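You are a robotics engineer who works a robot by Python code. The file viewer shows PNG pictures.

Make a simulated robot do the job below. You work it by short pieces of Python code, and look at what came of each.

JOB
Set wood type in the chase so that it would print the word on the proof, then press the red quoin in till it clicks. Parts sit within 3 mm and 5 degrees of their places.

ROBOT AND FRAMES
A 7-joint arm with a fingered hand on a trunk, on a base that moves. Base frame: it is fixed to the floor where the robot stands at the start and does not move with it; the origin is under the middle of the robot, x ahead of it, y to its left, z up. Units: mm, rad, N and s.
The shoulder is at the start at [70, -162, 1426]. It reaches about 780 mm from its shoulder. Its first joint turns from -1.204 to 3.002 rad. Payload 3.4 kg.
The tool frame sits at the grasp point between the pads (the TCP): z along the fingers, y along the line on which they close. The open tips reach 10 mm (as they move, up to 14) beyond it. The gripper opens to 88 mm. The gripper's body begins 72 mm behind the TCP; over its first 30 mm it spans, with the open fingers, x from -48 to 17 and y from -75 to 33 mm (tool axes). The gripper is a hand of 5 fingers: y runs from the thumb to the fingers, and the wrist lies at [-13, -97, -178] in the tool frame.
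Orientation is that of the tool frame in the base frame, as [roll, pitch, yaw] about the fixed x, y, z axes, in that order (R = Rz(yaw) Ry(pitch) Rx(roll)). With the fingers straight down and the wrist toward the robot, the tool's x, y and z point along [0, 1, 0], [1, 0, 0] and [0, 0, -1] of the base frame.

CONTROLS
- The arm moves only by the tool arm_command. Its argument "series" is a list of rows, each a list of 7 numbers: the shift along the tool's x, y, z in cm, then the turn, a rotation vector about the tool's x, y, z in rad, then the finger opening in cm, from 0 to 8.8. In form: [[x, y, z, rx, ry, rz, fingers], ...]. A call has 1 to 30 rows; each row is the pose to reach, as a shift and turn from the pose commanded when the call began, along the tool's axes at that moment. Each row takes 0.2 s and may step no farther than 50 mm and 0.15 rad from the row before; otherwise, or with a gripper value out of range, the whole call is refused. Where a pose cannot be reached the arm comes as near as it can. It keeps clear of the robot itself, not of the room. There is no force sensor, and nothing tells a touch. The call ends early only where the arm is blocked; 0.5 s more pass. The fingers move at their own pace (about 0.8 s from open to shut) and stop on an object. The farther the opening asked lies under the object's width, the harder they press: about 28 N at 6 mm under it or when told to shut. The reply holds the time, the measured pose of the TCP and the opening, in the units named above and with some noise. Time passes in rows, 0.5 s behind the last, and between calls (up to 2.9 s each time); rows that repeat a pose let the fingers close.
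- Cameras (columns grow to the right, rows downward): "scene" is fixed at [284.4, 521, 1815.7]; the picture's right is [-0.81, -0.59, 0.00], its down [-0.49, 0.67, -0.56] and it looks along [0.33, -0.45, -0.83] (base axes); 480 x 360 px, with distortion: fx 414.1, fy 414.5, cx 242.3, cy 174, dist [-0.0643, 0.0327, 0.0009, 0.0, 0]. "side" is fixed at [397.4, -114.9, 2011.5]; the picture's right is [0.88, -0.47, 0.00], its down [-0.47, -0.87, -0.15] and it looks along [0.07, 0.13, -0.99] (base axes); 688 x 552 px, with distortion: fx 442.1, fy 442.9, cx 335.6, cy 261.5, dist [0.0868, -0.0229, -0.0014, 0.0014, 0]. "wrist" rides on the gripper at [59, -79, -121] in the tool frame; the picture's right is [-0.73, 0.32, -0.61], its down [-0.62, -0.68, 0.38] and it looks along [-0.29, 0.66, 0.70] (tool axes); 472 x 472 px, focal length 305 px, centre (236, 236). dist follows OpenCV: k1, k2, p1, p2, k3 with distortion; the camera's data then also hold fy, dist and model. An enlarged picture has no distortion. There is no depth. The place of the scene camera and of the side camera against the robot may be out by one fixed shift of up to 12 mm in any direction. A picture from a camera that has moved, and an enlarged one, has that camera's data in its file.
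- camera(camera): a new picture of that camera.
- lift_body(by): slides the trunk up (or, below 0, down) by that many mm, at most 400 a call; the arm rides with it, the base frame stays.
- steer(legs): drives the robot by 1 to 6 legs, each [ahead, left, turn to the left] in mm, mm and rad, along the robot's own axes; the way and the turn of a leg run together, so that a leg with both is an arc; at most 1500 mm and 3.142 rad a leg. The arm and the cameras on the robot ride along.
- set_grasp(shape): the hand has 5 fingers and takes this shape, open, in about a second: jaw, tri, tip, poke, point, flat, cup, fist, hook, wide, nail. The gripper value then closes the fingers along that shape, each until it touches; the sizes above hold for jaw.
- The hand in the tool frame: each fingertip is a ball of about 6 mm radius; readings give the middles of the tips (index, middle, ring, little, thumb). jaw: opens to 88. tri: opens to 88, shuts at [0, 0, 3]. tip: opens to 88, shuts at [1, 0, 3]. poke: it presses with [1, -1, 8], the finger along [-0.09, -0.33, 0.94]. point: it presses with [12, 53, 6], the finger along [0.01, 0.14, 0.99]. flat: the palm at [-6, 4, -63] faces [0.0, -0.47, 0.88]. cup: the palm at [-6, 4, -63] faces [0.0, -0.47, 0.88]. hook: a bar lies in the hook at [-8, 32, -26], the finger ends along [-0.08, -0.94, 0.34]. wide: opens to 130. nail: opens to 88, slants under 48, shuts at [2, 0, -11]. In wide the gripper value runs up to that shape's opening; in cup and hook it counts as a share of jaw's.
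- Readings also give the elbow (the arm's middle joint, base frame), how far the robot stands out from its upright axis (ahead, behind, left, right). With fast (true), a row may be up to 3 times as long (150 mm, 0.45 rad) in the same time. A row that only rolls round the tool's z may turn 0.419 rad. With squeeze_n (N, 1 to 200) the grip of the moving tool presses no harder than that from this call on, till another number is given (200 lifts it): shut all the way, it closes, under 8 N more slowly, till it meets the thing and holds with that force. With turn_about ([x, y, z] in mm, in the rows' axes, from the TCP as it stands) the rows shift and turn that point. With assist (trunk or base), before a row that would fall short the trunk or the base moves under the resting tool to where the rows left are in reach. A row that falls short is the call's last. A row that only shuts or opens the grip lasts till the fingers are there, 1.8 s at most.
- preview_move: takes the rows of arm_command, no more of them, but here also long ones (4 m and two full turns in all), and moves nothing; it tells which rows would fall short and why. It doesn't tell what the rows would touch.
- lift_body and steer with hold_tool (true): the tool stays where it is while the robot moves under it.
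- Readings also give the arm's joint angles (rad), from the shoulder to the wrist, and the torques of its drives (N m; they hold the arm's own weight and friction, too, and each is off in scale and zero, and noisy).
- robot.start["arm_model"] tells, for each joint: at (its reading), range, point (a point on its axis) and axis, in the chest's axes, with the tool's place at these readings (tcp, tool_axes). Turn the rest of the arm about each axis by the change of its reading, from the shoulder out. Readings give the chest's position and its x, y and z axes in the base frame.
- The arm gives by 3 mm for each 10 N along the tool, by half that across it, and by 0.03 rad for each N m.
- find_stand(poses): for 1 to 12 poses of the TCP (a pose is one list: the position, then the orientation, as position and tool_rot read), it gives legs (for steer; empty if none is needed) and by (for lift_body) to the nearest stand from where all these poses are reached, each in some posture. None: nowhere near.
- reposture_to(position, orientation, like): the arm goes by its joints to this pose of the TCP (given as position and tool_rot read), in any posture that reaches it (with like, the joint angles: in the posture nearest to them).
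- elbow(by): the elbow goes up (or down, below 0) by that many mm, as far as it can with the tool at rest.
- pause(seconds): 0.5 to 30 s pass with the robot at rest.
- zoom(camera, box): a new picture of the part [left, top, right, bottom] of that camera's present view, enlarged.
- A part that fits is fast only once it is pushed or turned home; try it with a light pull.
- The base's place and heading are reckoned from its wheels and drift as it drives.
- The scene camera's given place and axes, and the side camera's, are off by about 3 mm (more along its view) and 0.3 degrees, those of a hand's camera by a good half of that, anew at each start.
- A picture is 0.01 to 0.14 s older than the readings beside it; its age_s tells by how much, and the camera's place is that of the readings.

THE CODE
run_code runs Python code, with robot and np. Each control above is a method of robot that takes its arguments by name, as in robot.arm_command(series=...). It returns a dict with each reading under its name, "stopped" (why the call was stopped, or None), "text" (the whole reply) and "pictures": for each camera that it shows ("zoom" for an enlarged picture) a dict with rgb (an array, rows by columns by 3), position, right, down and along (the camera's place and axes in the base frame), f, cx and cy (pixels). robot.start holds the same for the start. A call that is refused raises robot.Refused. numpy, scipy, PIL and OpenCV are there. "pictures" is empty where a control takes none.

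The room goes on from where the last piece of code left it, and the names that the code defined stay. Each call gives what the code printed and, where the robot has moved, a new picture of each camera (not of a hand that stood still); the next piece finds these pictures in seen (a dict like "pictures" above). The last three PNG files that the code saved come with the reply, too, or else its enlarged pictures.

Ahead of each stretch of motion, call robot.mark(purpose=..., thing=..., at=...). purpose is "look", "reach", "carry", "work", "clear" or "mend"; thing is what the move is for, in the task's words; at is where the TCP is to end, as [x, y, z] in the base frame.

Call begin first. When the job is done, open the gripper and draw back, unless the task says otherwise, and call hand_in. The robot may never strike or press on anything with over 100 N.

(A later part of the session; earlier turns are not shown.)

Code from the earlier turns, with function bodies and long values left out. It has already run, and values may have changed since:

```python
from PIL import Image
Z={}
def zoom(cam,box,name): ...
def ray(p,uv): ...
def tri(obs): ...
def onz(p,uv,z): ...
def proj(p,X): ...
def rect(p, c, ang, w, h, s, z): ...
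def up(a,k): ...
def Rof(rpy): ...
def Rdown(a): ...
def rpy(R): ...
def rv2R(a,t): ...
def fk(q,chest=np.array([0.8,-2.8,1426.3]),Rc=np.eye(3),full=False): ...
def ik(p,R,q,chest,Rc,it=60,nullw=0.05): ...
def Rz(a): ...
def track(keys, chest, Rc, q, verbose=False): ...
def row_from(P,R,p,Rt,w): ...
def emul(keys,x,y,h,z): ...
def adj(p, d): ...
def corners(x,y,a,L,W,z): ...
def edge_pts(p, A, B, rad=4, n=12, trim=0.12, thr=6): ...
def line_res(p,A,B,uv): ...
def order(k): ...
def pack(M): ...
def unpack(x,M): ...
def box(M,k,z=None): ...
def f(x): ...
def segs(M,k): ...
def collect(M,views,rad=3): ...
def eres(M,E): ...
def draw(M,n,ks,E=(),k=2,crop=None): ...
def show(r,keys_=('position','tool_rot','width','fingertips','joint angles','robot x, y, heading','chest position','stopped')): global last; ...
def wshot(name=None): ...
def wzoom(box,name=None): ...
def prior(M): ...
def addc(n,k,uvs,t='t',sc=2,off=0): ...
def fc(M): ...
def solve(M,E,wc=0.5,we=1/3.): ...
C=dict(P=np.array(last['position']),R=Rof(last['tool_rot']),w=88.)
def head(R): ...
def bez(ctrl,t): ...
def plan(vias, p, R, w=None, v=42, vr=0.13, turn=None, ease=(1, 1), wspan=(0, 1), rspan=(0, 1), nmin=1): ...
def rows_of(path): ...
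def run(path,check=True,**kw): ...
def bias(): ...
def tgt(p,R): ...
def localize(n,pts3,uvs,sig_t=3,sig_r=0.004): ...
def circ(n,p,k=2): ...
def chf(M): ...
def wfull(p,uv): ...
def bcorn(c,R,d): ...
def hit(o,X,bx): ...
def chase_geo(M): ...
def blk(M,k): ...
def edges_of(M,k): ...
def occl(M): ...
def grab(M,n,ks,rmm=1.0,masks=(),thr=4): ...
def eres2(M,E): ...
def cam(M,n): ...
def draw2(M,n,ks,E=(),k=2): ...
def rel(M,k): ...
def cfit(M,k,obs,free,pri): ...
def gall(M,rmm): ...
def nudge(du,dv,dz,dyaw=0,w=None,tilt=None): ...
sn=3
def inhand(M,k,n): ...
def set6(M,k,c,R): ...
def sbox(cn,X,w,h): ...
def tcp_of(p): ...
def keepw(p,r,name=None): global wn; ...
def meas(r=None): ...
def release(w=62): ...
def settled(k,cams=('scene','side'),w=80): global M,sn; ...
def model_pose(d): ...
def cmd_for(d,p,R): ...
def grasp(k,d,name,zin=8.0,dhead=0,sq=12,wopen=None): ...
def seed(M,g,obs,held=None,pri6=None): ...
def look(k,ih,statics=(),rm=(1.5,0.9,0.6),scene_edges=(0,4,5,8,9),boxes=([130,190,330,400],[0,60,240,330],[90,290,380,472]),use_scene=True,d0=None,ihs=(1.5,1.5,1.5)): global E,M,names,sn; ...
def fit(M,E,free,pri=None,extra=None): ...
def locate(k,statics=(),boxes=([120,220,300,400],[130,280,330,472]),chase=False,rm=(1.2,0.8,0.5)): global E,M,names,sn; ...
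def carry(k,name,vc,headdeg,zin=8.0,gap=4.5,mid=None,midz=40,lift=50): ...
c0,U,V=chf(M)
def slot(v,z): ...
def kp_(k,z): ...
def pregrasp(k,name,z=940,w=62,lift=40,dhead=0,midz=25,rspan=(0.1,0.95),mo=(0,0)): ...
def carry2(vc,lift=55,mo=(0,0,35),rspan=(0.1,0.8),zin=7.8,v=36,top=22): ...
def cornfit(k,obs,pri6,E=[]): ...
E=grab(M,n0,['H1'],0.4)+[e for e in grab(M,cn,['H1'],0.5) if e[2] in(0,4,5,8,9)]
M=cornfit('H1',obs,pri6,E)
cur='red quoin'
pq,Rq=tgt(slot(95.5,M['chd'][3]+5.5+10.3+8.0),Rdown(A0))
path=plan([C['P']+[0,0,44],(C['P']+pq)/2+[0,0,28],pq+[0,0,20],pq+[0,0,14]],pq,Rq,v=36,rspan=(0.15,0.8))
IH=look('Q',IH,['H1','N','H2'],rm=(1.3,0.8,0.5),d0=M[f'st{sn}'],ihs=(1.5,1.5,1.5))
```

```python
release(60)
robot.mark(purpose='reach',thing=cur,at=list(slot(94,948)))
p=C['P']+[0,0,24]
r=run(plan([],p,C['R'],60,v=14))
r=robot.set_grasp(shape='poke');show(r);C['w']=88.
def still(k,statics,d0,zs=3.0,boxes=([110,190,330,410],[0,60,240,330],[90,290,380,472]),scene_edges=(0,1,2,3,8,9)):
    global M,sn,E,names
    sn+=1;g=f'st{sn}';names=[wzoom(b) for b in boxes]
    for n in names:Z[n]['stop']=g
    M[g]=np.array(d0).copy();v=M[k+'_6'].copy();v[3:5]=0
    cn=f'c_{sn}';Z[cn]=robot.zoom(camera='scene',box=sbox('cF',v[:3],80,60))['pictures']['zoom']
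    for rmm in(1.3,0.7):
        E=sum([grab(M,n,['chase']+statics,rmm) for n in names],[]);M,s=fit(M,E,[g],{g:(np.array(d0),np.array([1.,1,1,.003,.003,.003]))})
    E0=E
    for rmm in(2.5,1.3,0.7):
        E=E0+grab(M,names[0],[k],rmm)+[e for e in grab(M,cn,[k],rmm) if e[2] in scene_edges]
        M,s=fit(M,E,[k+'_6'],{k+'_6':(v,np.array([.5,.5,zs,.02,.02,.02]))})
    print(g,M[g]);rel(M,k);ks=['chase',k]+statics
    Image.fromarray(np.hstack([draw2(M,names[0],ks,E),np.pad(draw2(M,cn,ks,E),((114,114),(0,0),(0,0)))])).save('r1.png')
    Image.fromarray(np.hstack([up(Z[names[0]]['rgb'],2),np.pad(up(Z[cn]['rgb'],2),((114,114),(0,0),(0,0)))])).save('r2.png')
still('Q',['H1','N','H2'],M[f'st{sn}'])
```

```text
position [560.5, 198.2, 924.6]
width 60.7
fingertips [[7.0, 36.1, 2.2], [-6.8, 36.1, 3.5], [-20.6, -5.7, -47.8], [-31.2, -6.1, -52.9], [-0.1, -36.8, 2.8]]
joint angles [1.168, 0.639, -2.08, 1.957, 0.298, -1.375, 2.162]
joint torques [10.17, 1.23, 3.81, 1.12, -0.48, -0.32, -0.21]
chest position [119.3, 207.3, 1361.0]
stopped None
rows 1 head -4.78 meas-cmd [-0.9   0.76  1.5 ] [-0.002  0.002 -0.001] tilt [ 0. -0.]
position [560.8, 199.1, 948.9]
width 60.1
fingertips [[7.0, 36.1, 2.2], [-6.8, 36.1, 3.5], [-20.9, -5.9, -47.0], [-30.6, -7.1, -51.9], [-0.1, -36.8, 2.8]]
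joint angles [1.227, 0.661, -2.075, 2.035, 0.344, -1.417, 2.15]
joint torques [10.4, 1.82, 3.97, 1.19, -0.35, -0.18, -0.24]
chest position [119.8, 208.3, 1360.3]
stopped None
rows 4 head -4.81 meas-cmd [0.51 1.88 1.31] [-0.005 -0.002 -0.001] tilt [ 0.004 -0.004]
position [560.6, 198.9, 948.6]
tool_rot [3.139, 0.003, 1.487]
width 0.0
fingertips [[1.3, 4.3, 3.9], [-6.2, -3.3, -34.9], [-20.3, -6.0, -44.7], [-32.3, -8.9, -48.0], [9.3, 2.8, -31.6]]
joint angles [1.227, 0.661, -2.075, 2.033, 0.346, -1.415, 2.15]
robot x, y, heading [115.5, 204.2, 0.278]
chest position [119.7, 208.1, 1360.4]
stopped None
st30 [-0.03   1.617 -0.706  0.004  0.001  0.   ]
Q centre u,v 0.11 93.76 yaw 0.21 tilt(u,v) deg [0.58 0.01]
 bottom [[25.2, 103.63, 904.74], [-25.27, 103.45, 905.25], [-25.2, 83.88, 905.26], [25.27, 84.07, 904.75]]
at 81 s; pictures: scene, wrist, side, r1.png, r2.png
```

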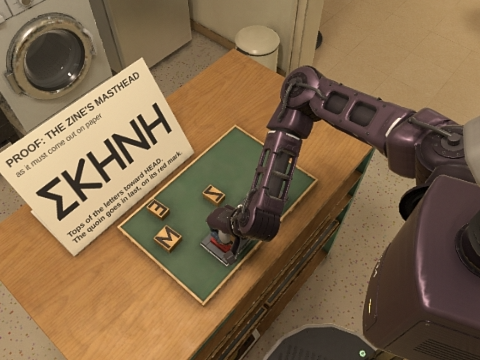

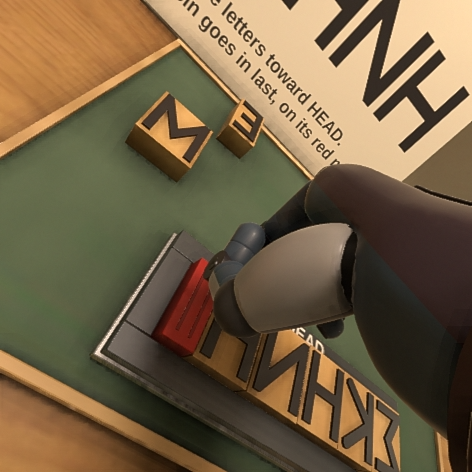

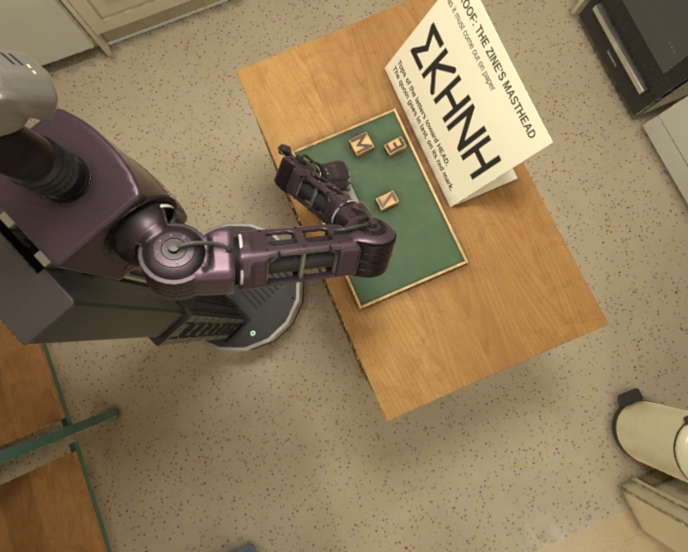

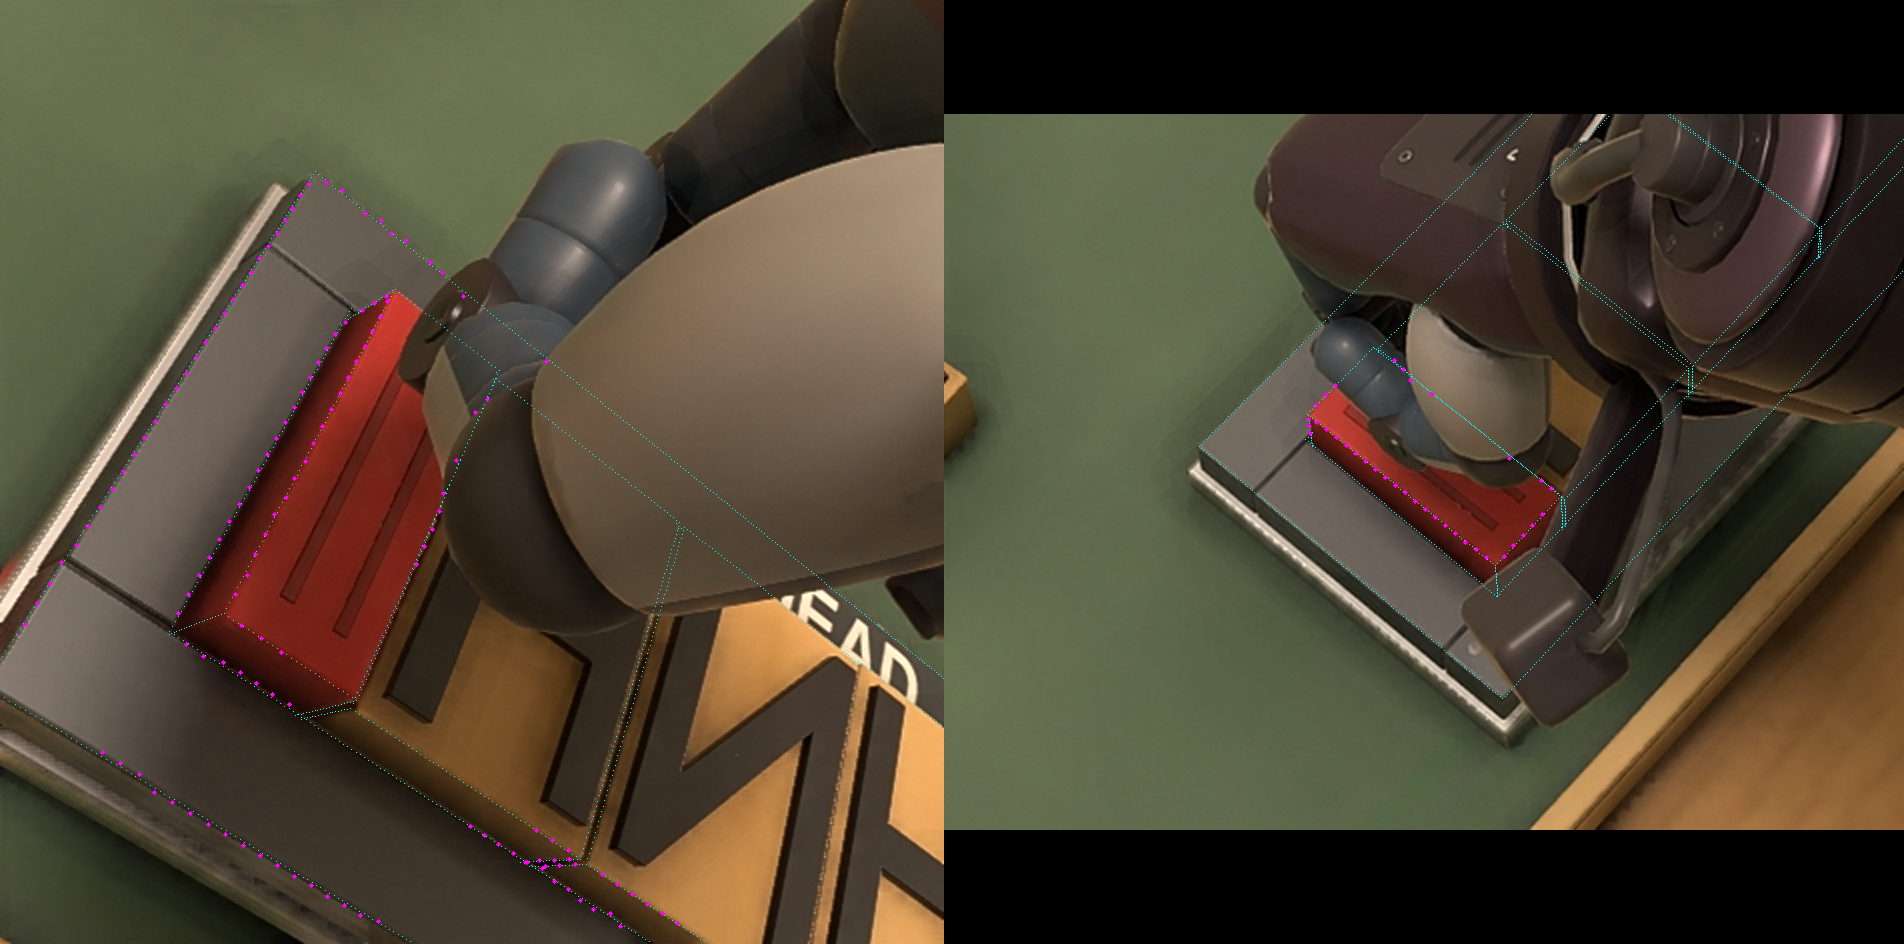

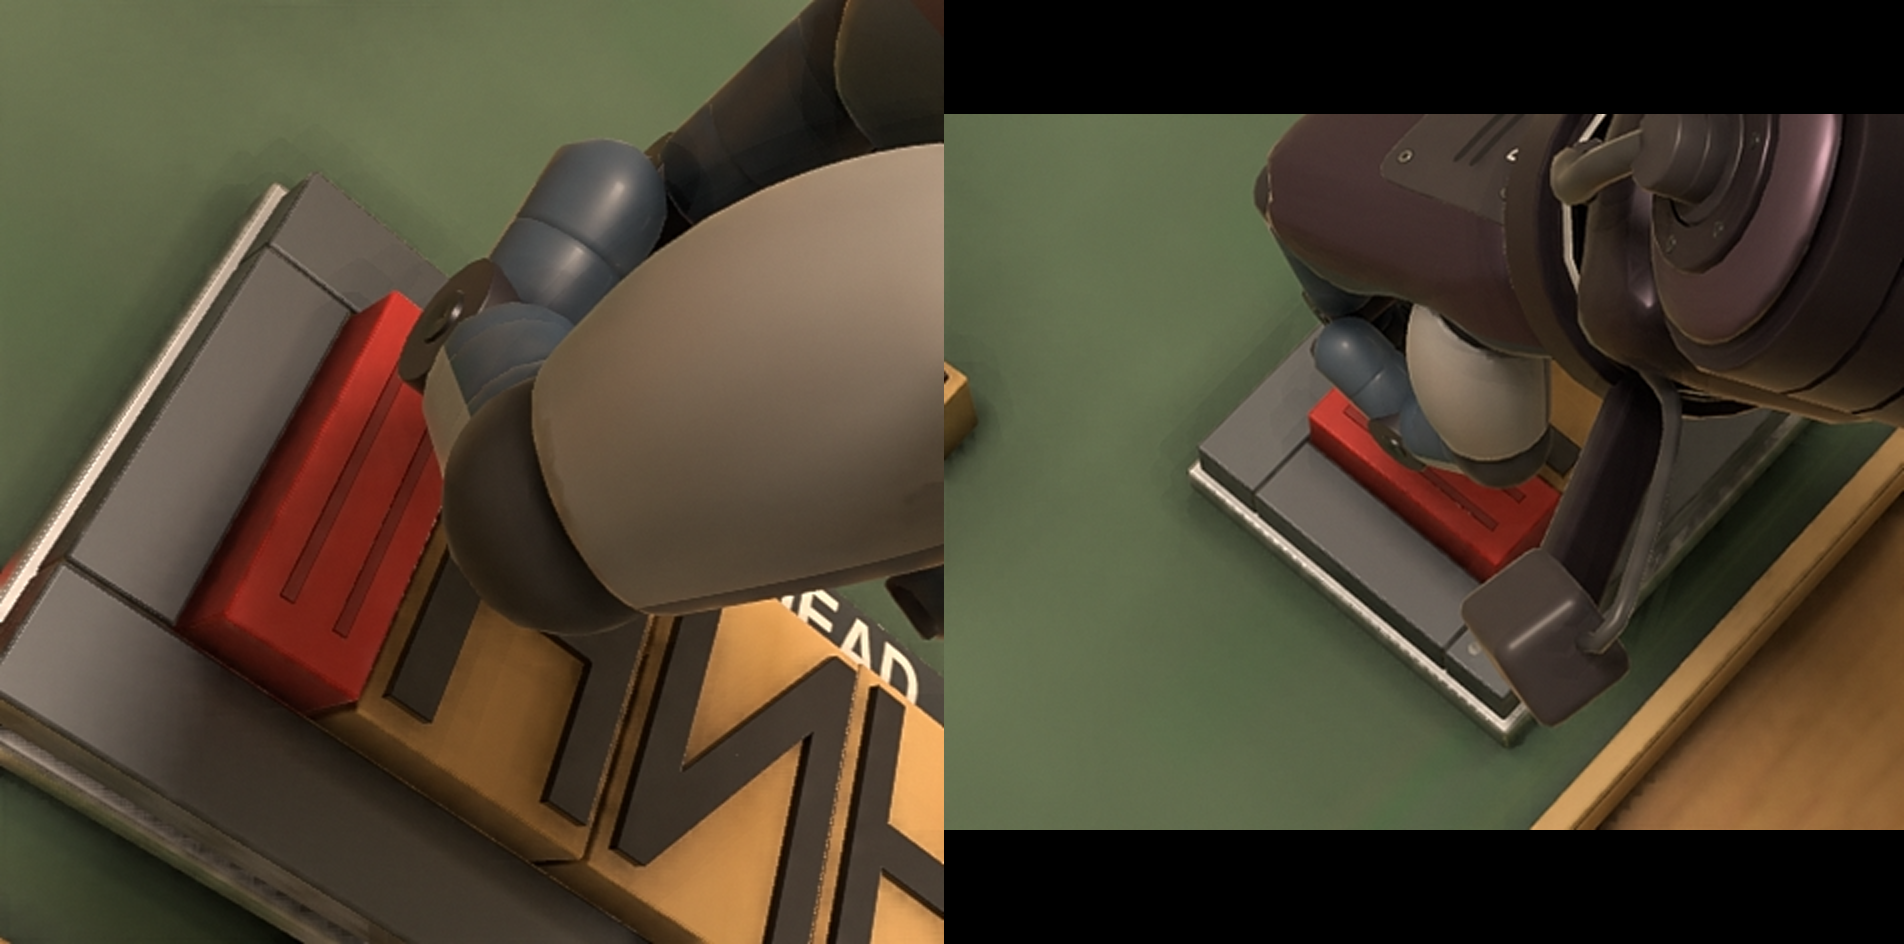

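```python
d=M[f'st{sn}'];cq=blk(M,'Q')[0];Pm,Rm2=model_pose(d)
goal=np.array([cq[0],cq[1],925.6+9.9])-3.3*U-1.2*V
robot.mark(purpose='work',thing=cur,at=list(goal-d[:3]-[0,0,1.5]))
pc_=C['P']+goal-Pm;print(goal-Pm)
path=[(pc_+[0,0,z],C['R'],0.) for z in(7,2.5,-0.5,-3,-5.5,-8,-9.5)]
r=run(path,squeeze_n=200)
print(r['text'])
still('Q',['H1','N','H2'],d)
print('model tcp',model_pose(M[f'st{sn}'])[0]-goal)
```

```text
[ -2.972   0.069 -12.391]
position [556.9, 200.3, 929.5]
width 0.0
fingertips [[1.9, -1.2, 1.4], [-7.7, -3.3, -40.0], [-20.7, -6.4, -46.0], [-31.4, -7.7, -51.2], [4.5, -2.0, -34.0]]
joint angles [1.182, 0.637, -2.093, 1.974, 0.304, -1.388, 2.175]
joint torques [7.38, 1.14, 2.01, 1.01, 0.21, 0.24, -0.22]
chest position [118.4, 207.4, 1362.4]
stopped None
rows 7 head -4.91 meas-cmd [0.89 2.04 4.13] [-0.001 -0.004 -0.003] tilt [0.006 0.001]
clock: 82.7
position: [556.9, 200.3, 929.5]
tool_rot: [3.139, 0.0, 1.485]
width: 0.0
shape: poke
fingertips: [[1.9, -1.2, 1.4], [-7.7, -3.3, -40.0], [-20.7, -6.4, -46.0], [-31.4, -7.7, -51.2], [4.5, -2.0, -34.0]]
joint angles: [1.182, 0.637, -2.093, 1.974, 0.304, -1.388, 2.175]
joint torques: [7.38, 1.14, 2.01, 1.01, 0.21, 0.24, -0.22]
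elbow: [502.0, -22.3, 1250.1]
joints allow a turn about the tool's z of: [0.873, -6.283]
trunk travel left (down, up): [-846.0, 94.0]
robot x, y, heading: [115.5, 204.2, 0.278]
stands out: [457.0, 261.0, 261.0, 399.0]
chest position: [118.4, 207.4, 1362.4]
chest axes: [[0.9621, 0.2728, -0.0001], [-0.2728, 0.9621, 0.0015], [0.0006, -0.0014, 1.0]]
st31 [ 0.08   1.334 -0.293  0.001  0.002  0.003]
Q centre u,v 0.17 93.63 yaw 0.94 tilt(u,v) deg [-0.03  1.19]
 bottom [[25.25, 103.61, 903.29], [-25.22, 102.78, 903.28], [-24.9, 83.23, 903.69], [25.57, 84.06, 903.69]]
model tcp [ 0.609  0.063 -5.935]
at 83 s; pictures: scene, wrist, side, r1.png, r2.png
```

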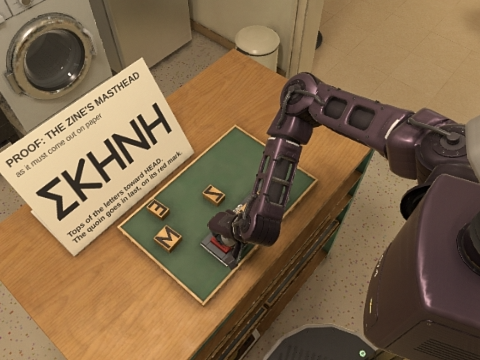

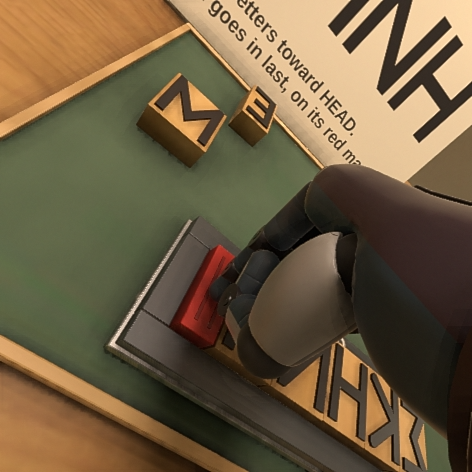

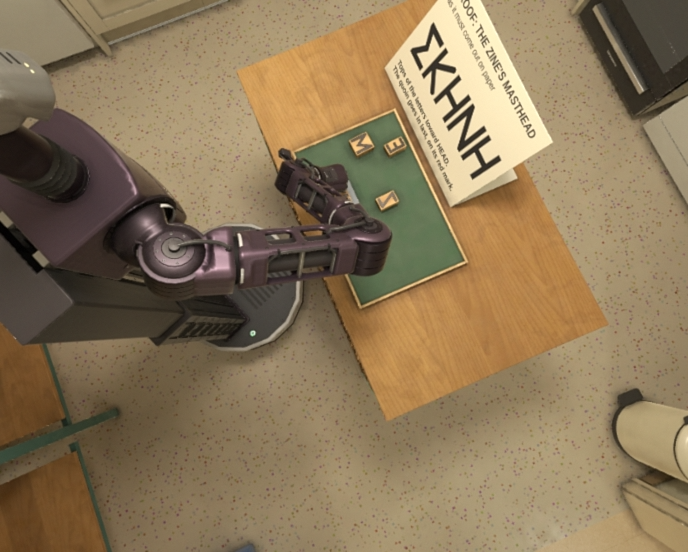

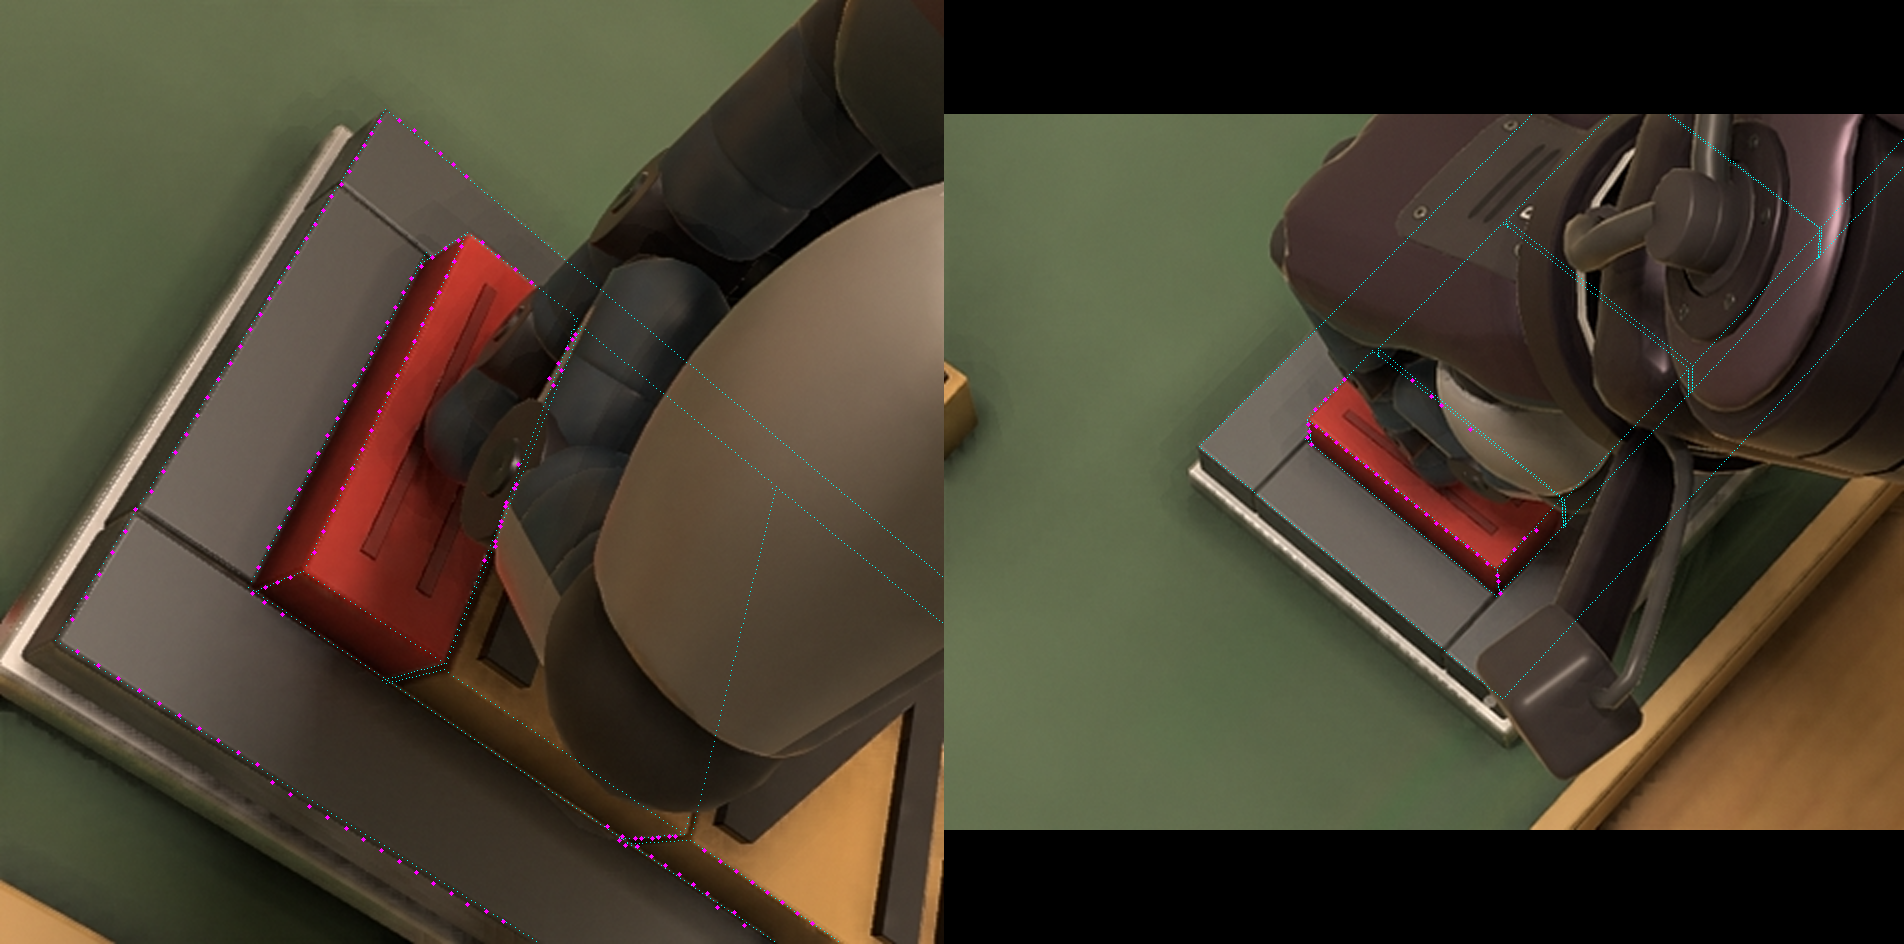

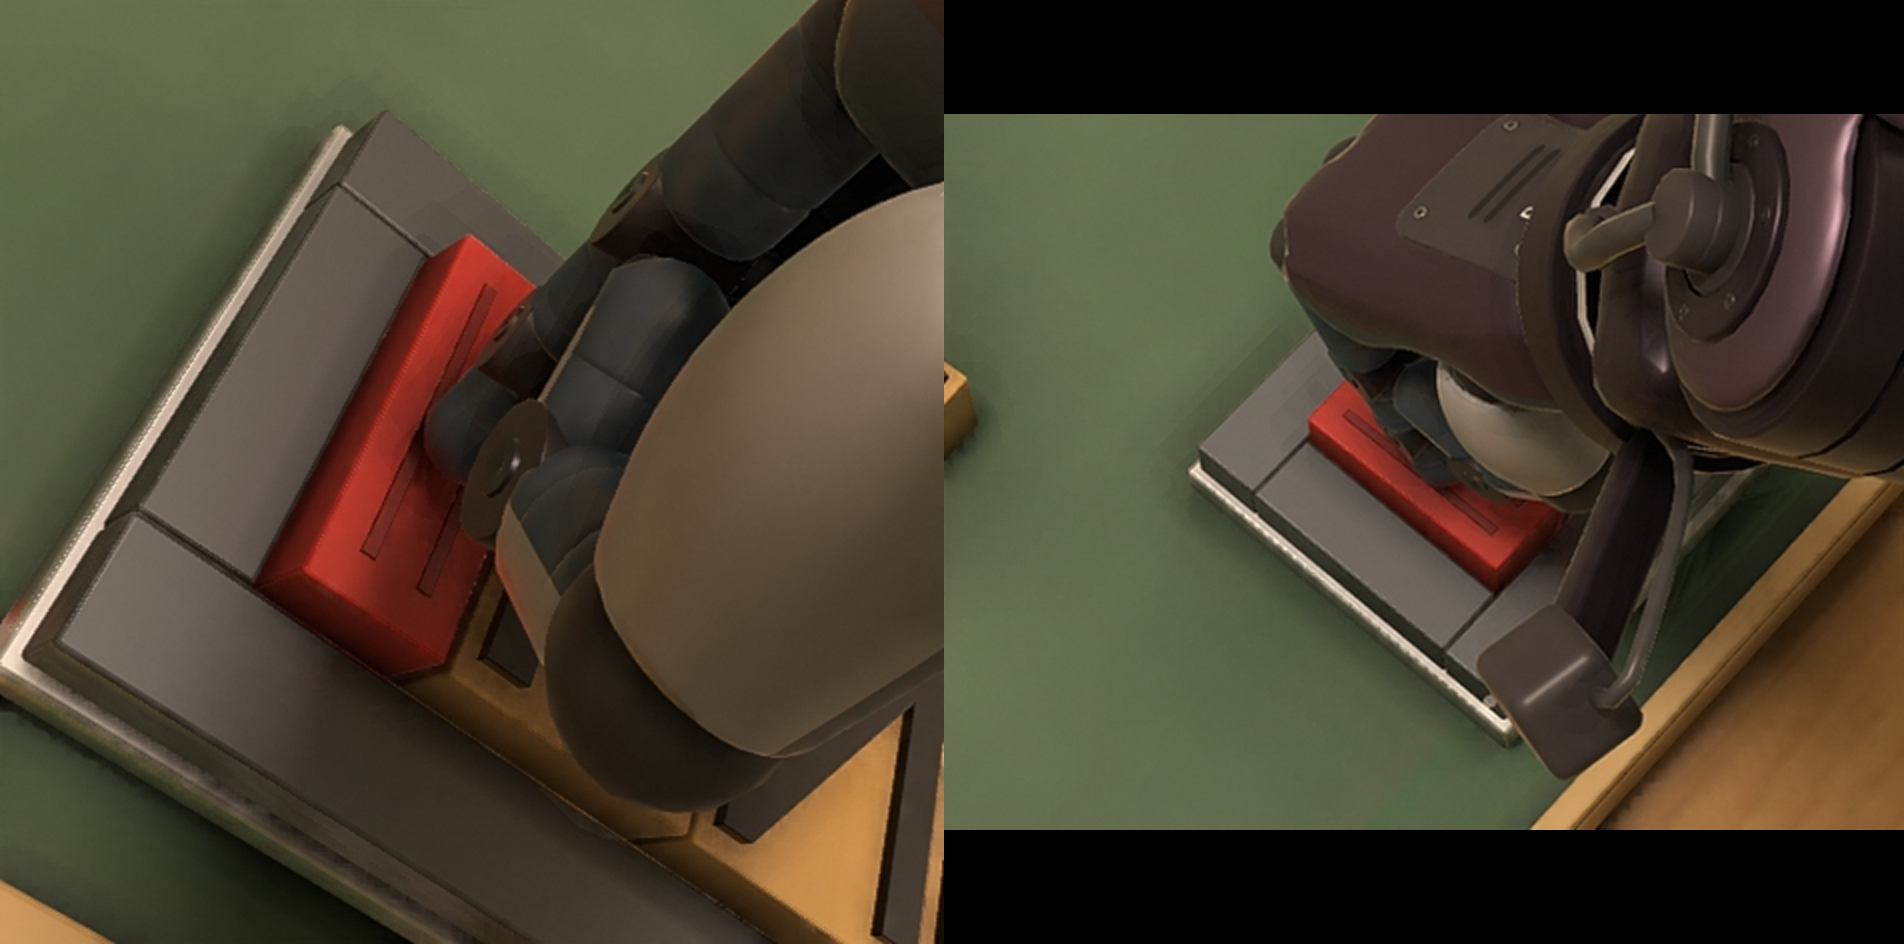

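```python
r=run([(pc_+[0,0,z],C['R'],0.) for z in(-12,-14,-15.5)])
still('Q',['H1','N','H2'],d)
print('model tcp',model_pose(M[f'st{sn}'])[0]-goal)
```

```text
position [559.1, 199.8, 929.9]
width 0.0
fingertips [[1.3, -2.0, 2.7], [-7.7, -3.3, -40.0], [-20.7, -6.4, -46.0], [-31.4, -7.7, -51.2], [4.5, -2.0, -34.0]]
joint angles [1.176, 0.637, -2.089, 1.967, 0.295, -1.386, 2.176]
joint torques [2.13, -0.1, -0.59, 1.52, 1.28, 1.49, -0.34]
chest position [118.5, 206.8, 1361.3]
stopped None
rows 3 head -4.92 meas-cmd [1.68 1.99 9.17] [ 0.002 -0.01  -0.003] tilt [0.012 0.004]
st32 [0.536 1.17  0.401 0.002 0.002 0.002]
Q centre u,v 0.04 93.83 yaw 0.93 tilt(u,v) deg [-0.24  0.65]
 bottom [[25.15, 103.9, 903.36], [-25.31, 103.08, 903.16], [-25.0, 83.53, 903.38], [25.47, 84.34, 903.59]]
model tcp [ 1.851 -0.147 -6.209]
at 84 s; pictures: scene, wrist, side, r1.png, r2.png
```

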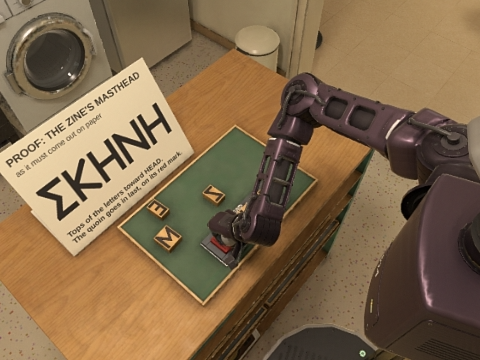

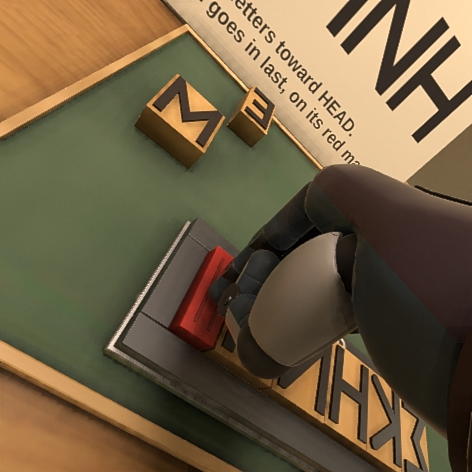

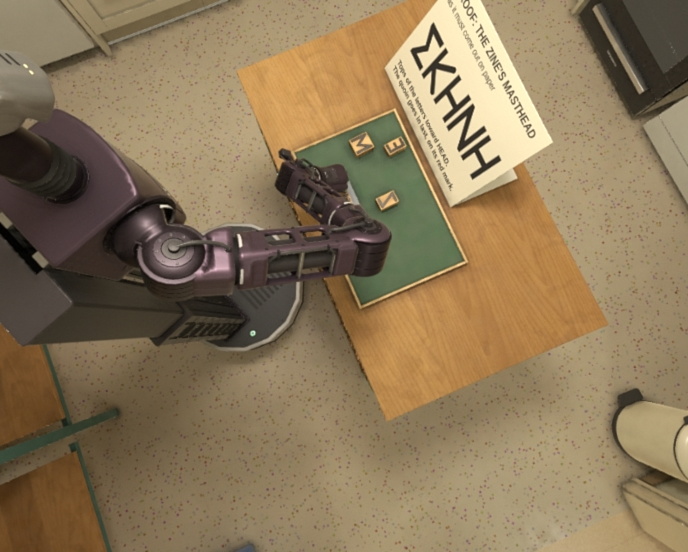

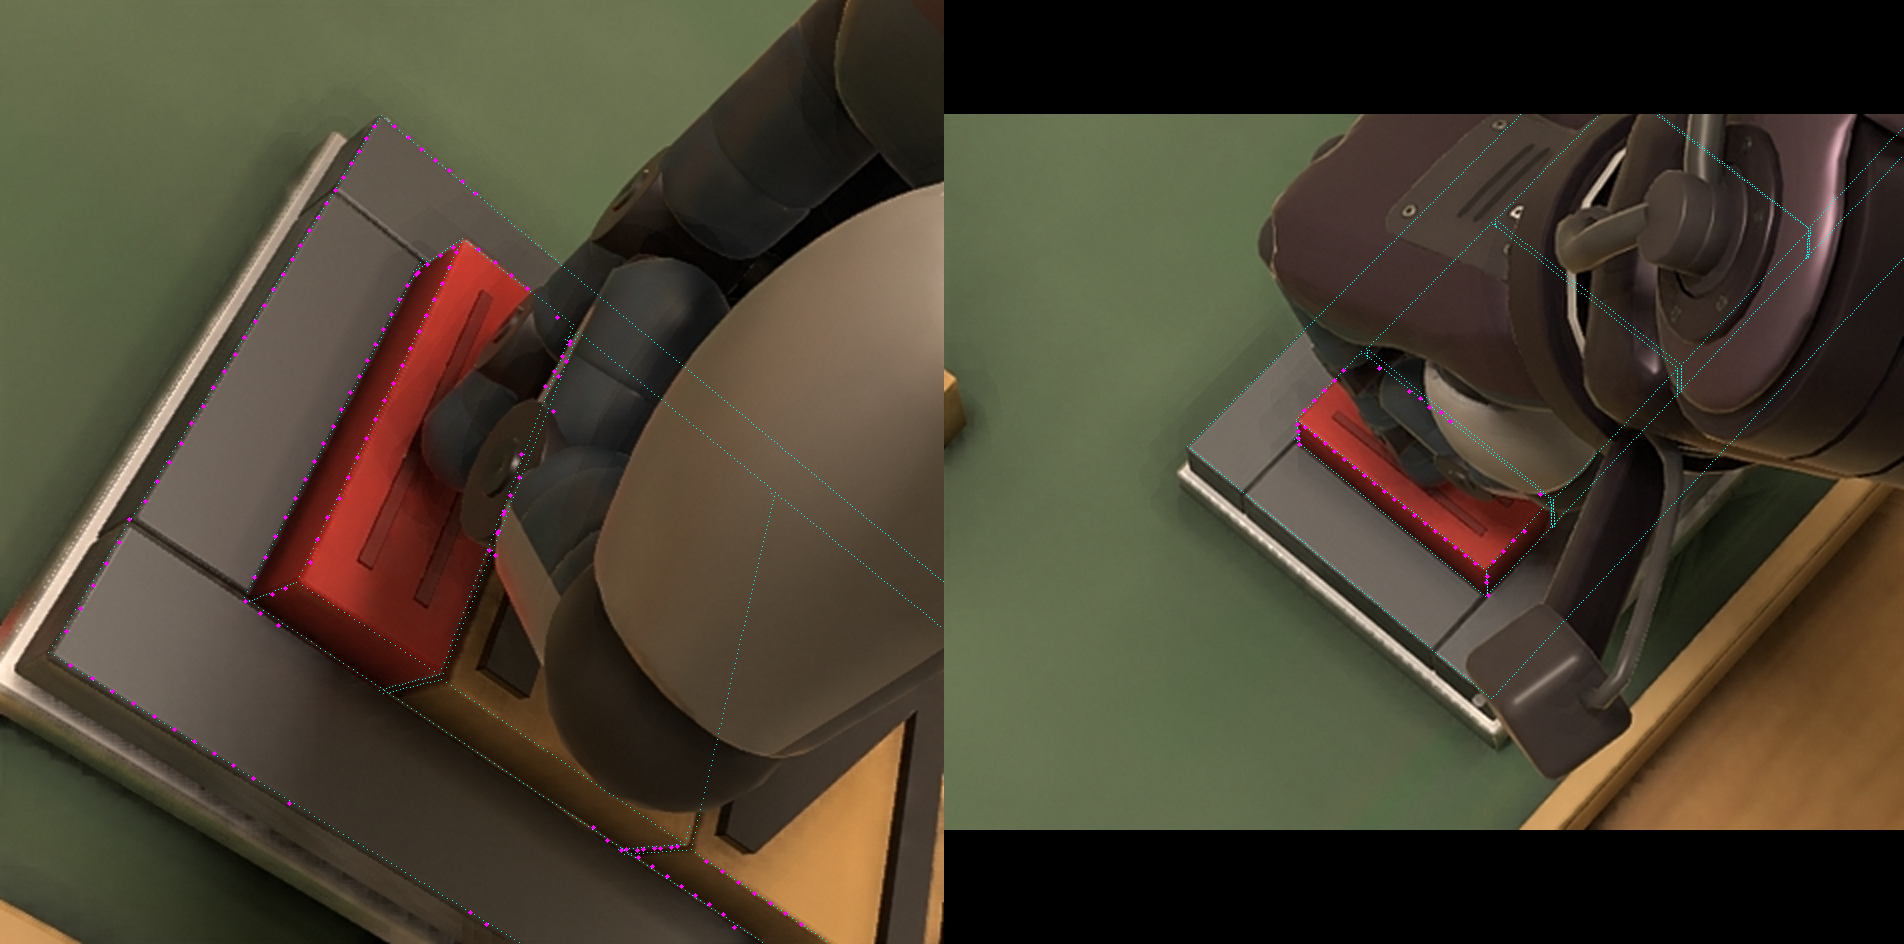

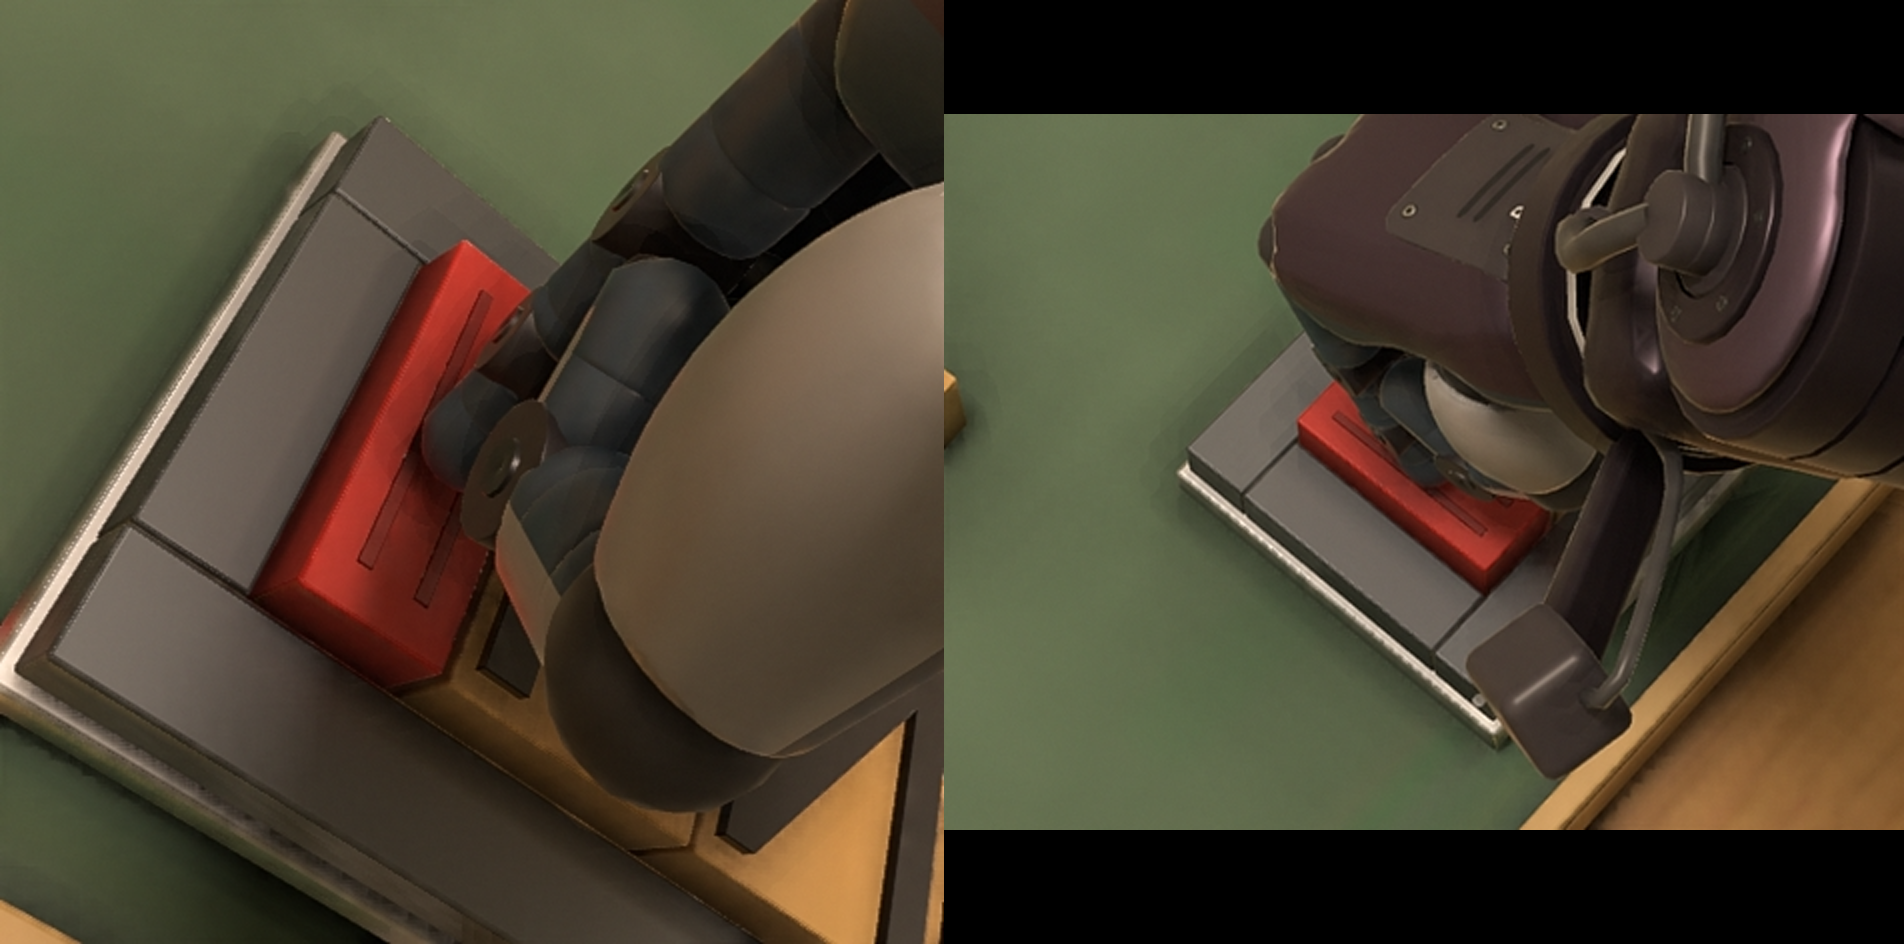

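```python
robot.mark(purpose='clear',thing=cur,at=list(slot(94,950)))
r=run([(pc_+[0,0,z],C['R'],0.) for z in(-10,-2,7,12.4)])
still('Q',['H1','N','H2'],d)
```

```text
position [557.3, 198.5, 948.4]
width 0.0
fingertips [[1.4, 0.4, 2.1], [-7.7, -3.3, -40.0], [-20.7, -6.4, -46.0], [-31.4, -7.7, -51.2], [4.5, -2.0, -34.0]]
joint angles [1.244, 0.648, -2.114, 2.039, 0.346, -1.414, 2.183]
joint torques [9.95, 1.15, 4.07, 1.33, -0.37, -0.27, -0.13]
chest position [120.3, 207.7, 1362.4]
stopped None
rows 4 head -4.77 meas-cmd [-0.46  0.46  1.61] [-0.002  0.    -0.001] tilt [ 0.002 -0.   ]
st33 [ 0.506  2.226 -0.926  0.002  0.001  0.001]
Q centre u,v 0.09 93.39 yaw 0.96 tilt(u,v) deg [0.2  0.81]
 bottom [[25.12, 103.45, 903.51], [-25.34, 102.6, 903.7], [-25.01, 83.04, 903.97], [25.45, 83.89, 903.79]]
at 85 s; pictures: scene, wrist, side, r1.png, r2.png
```

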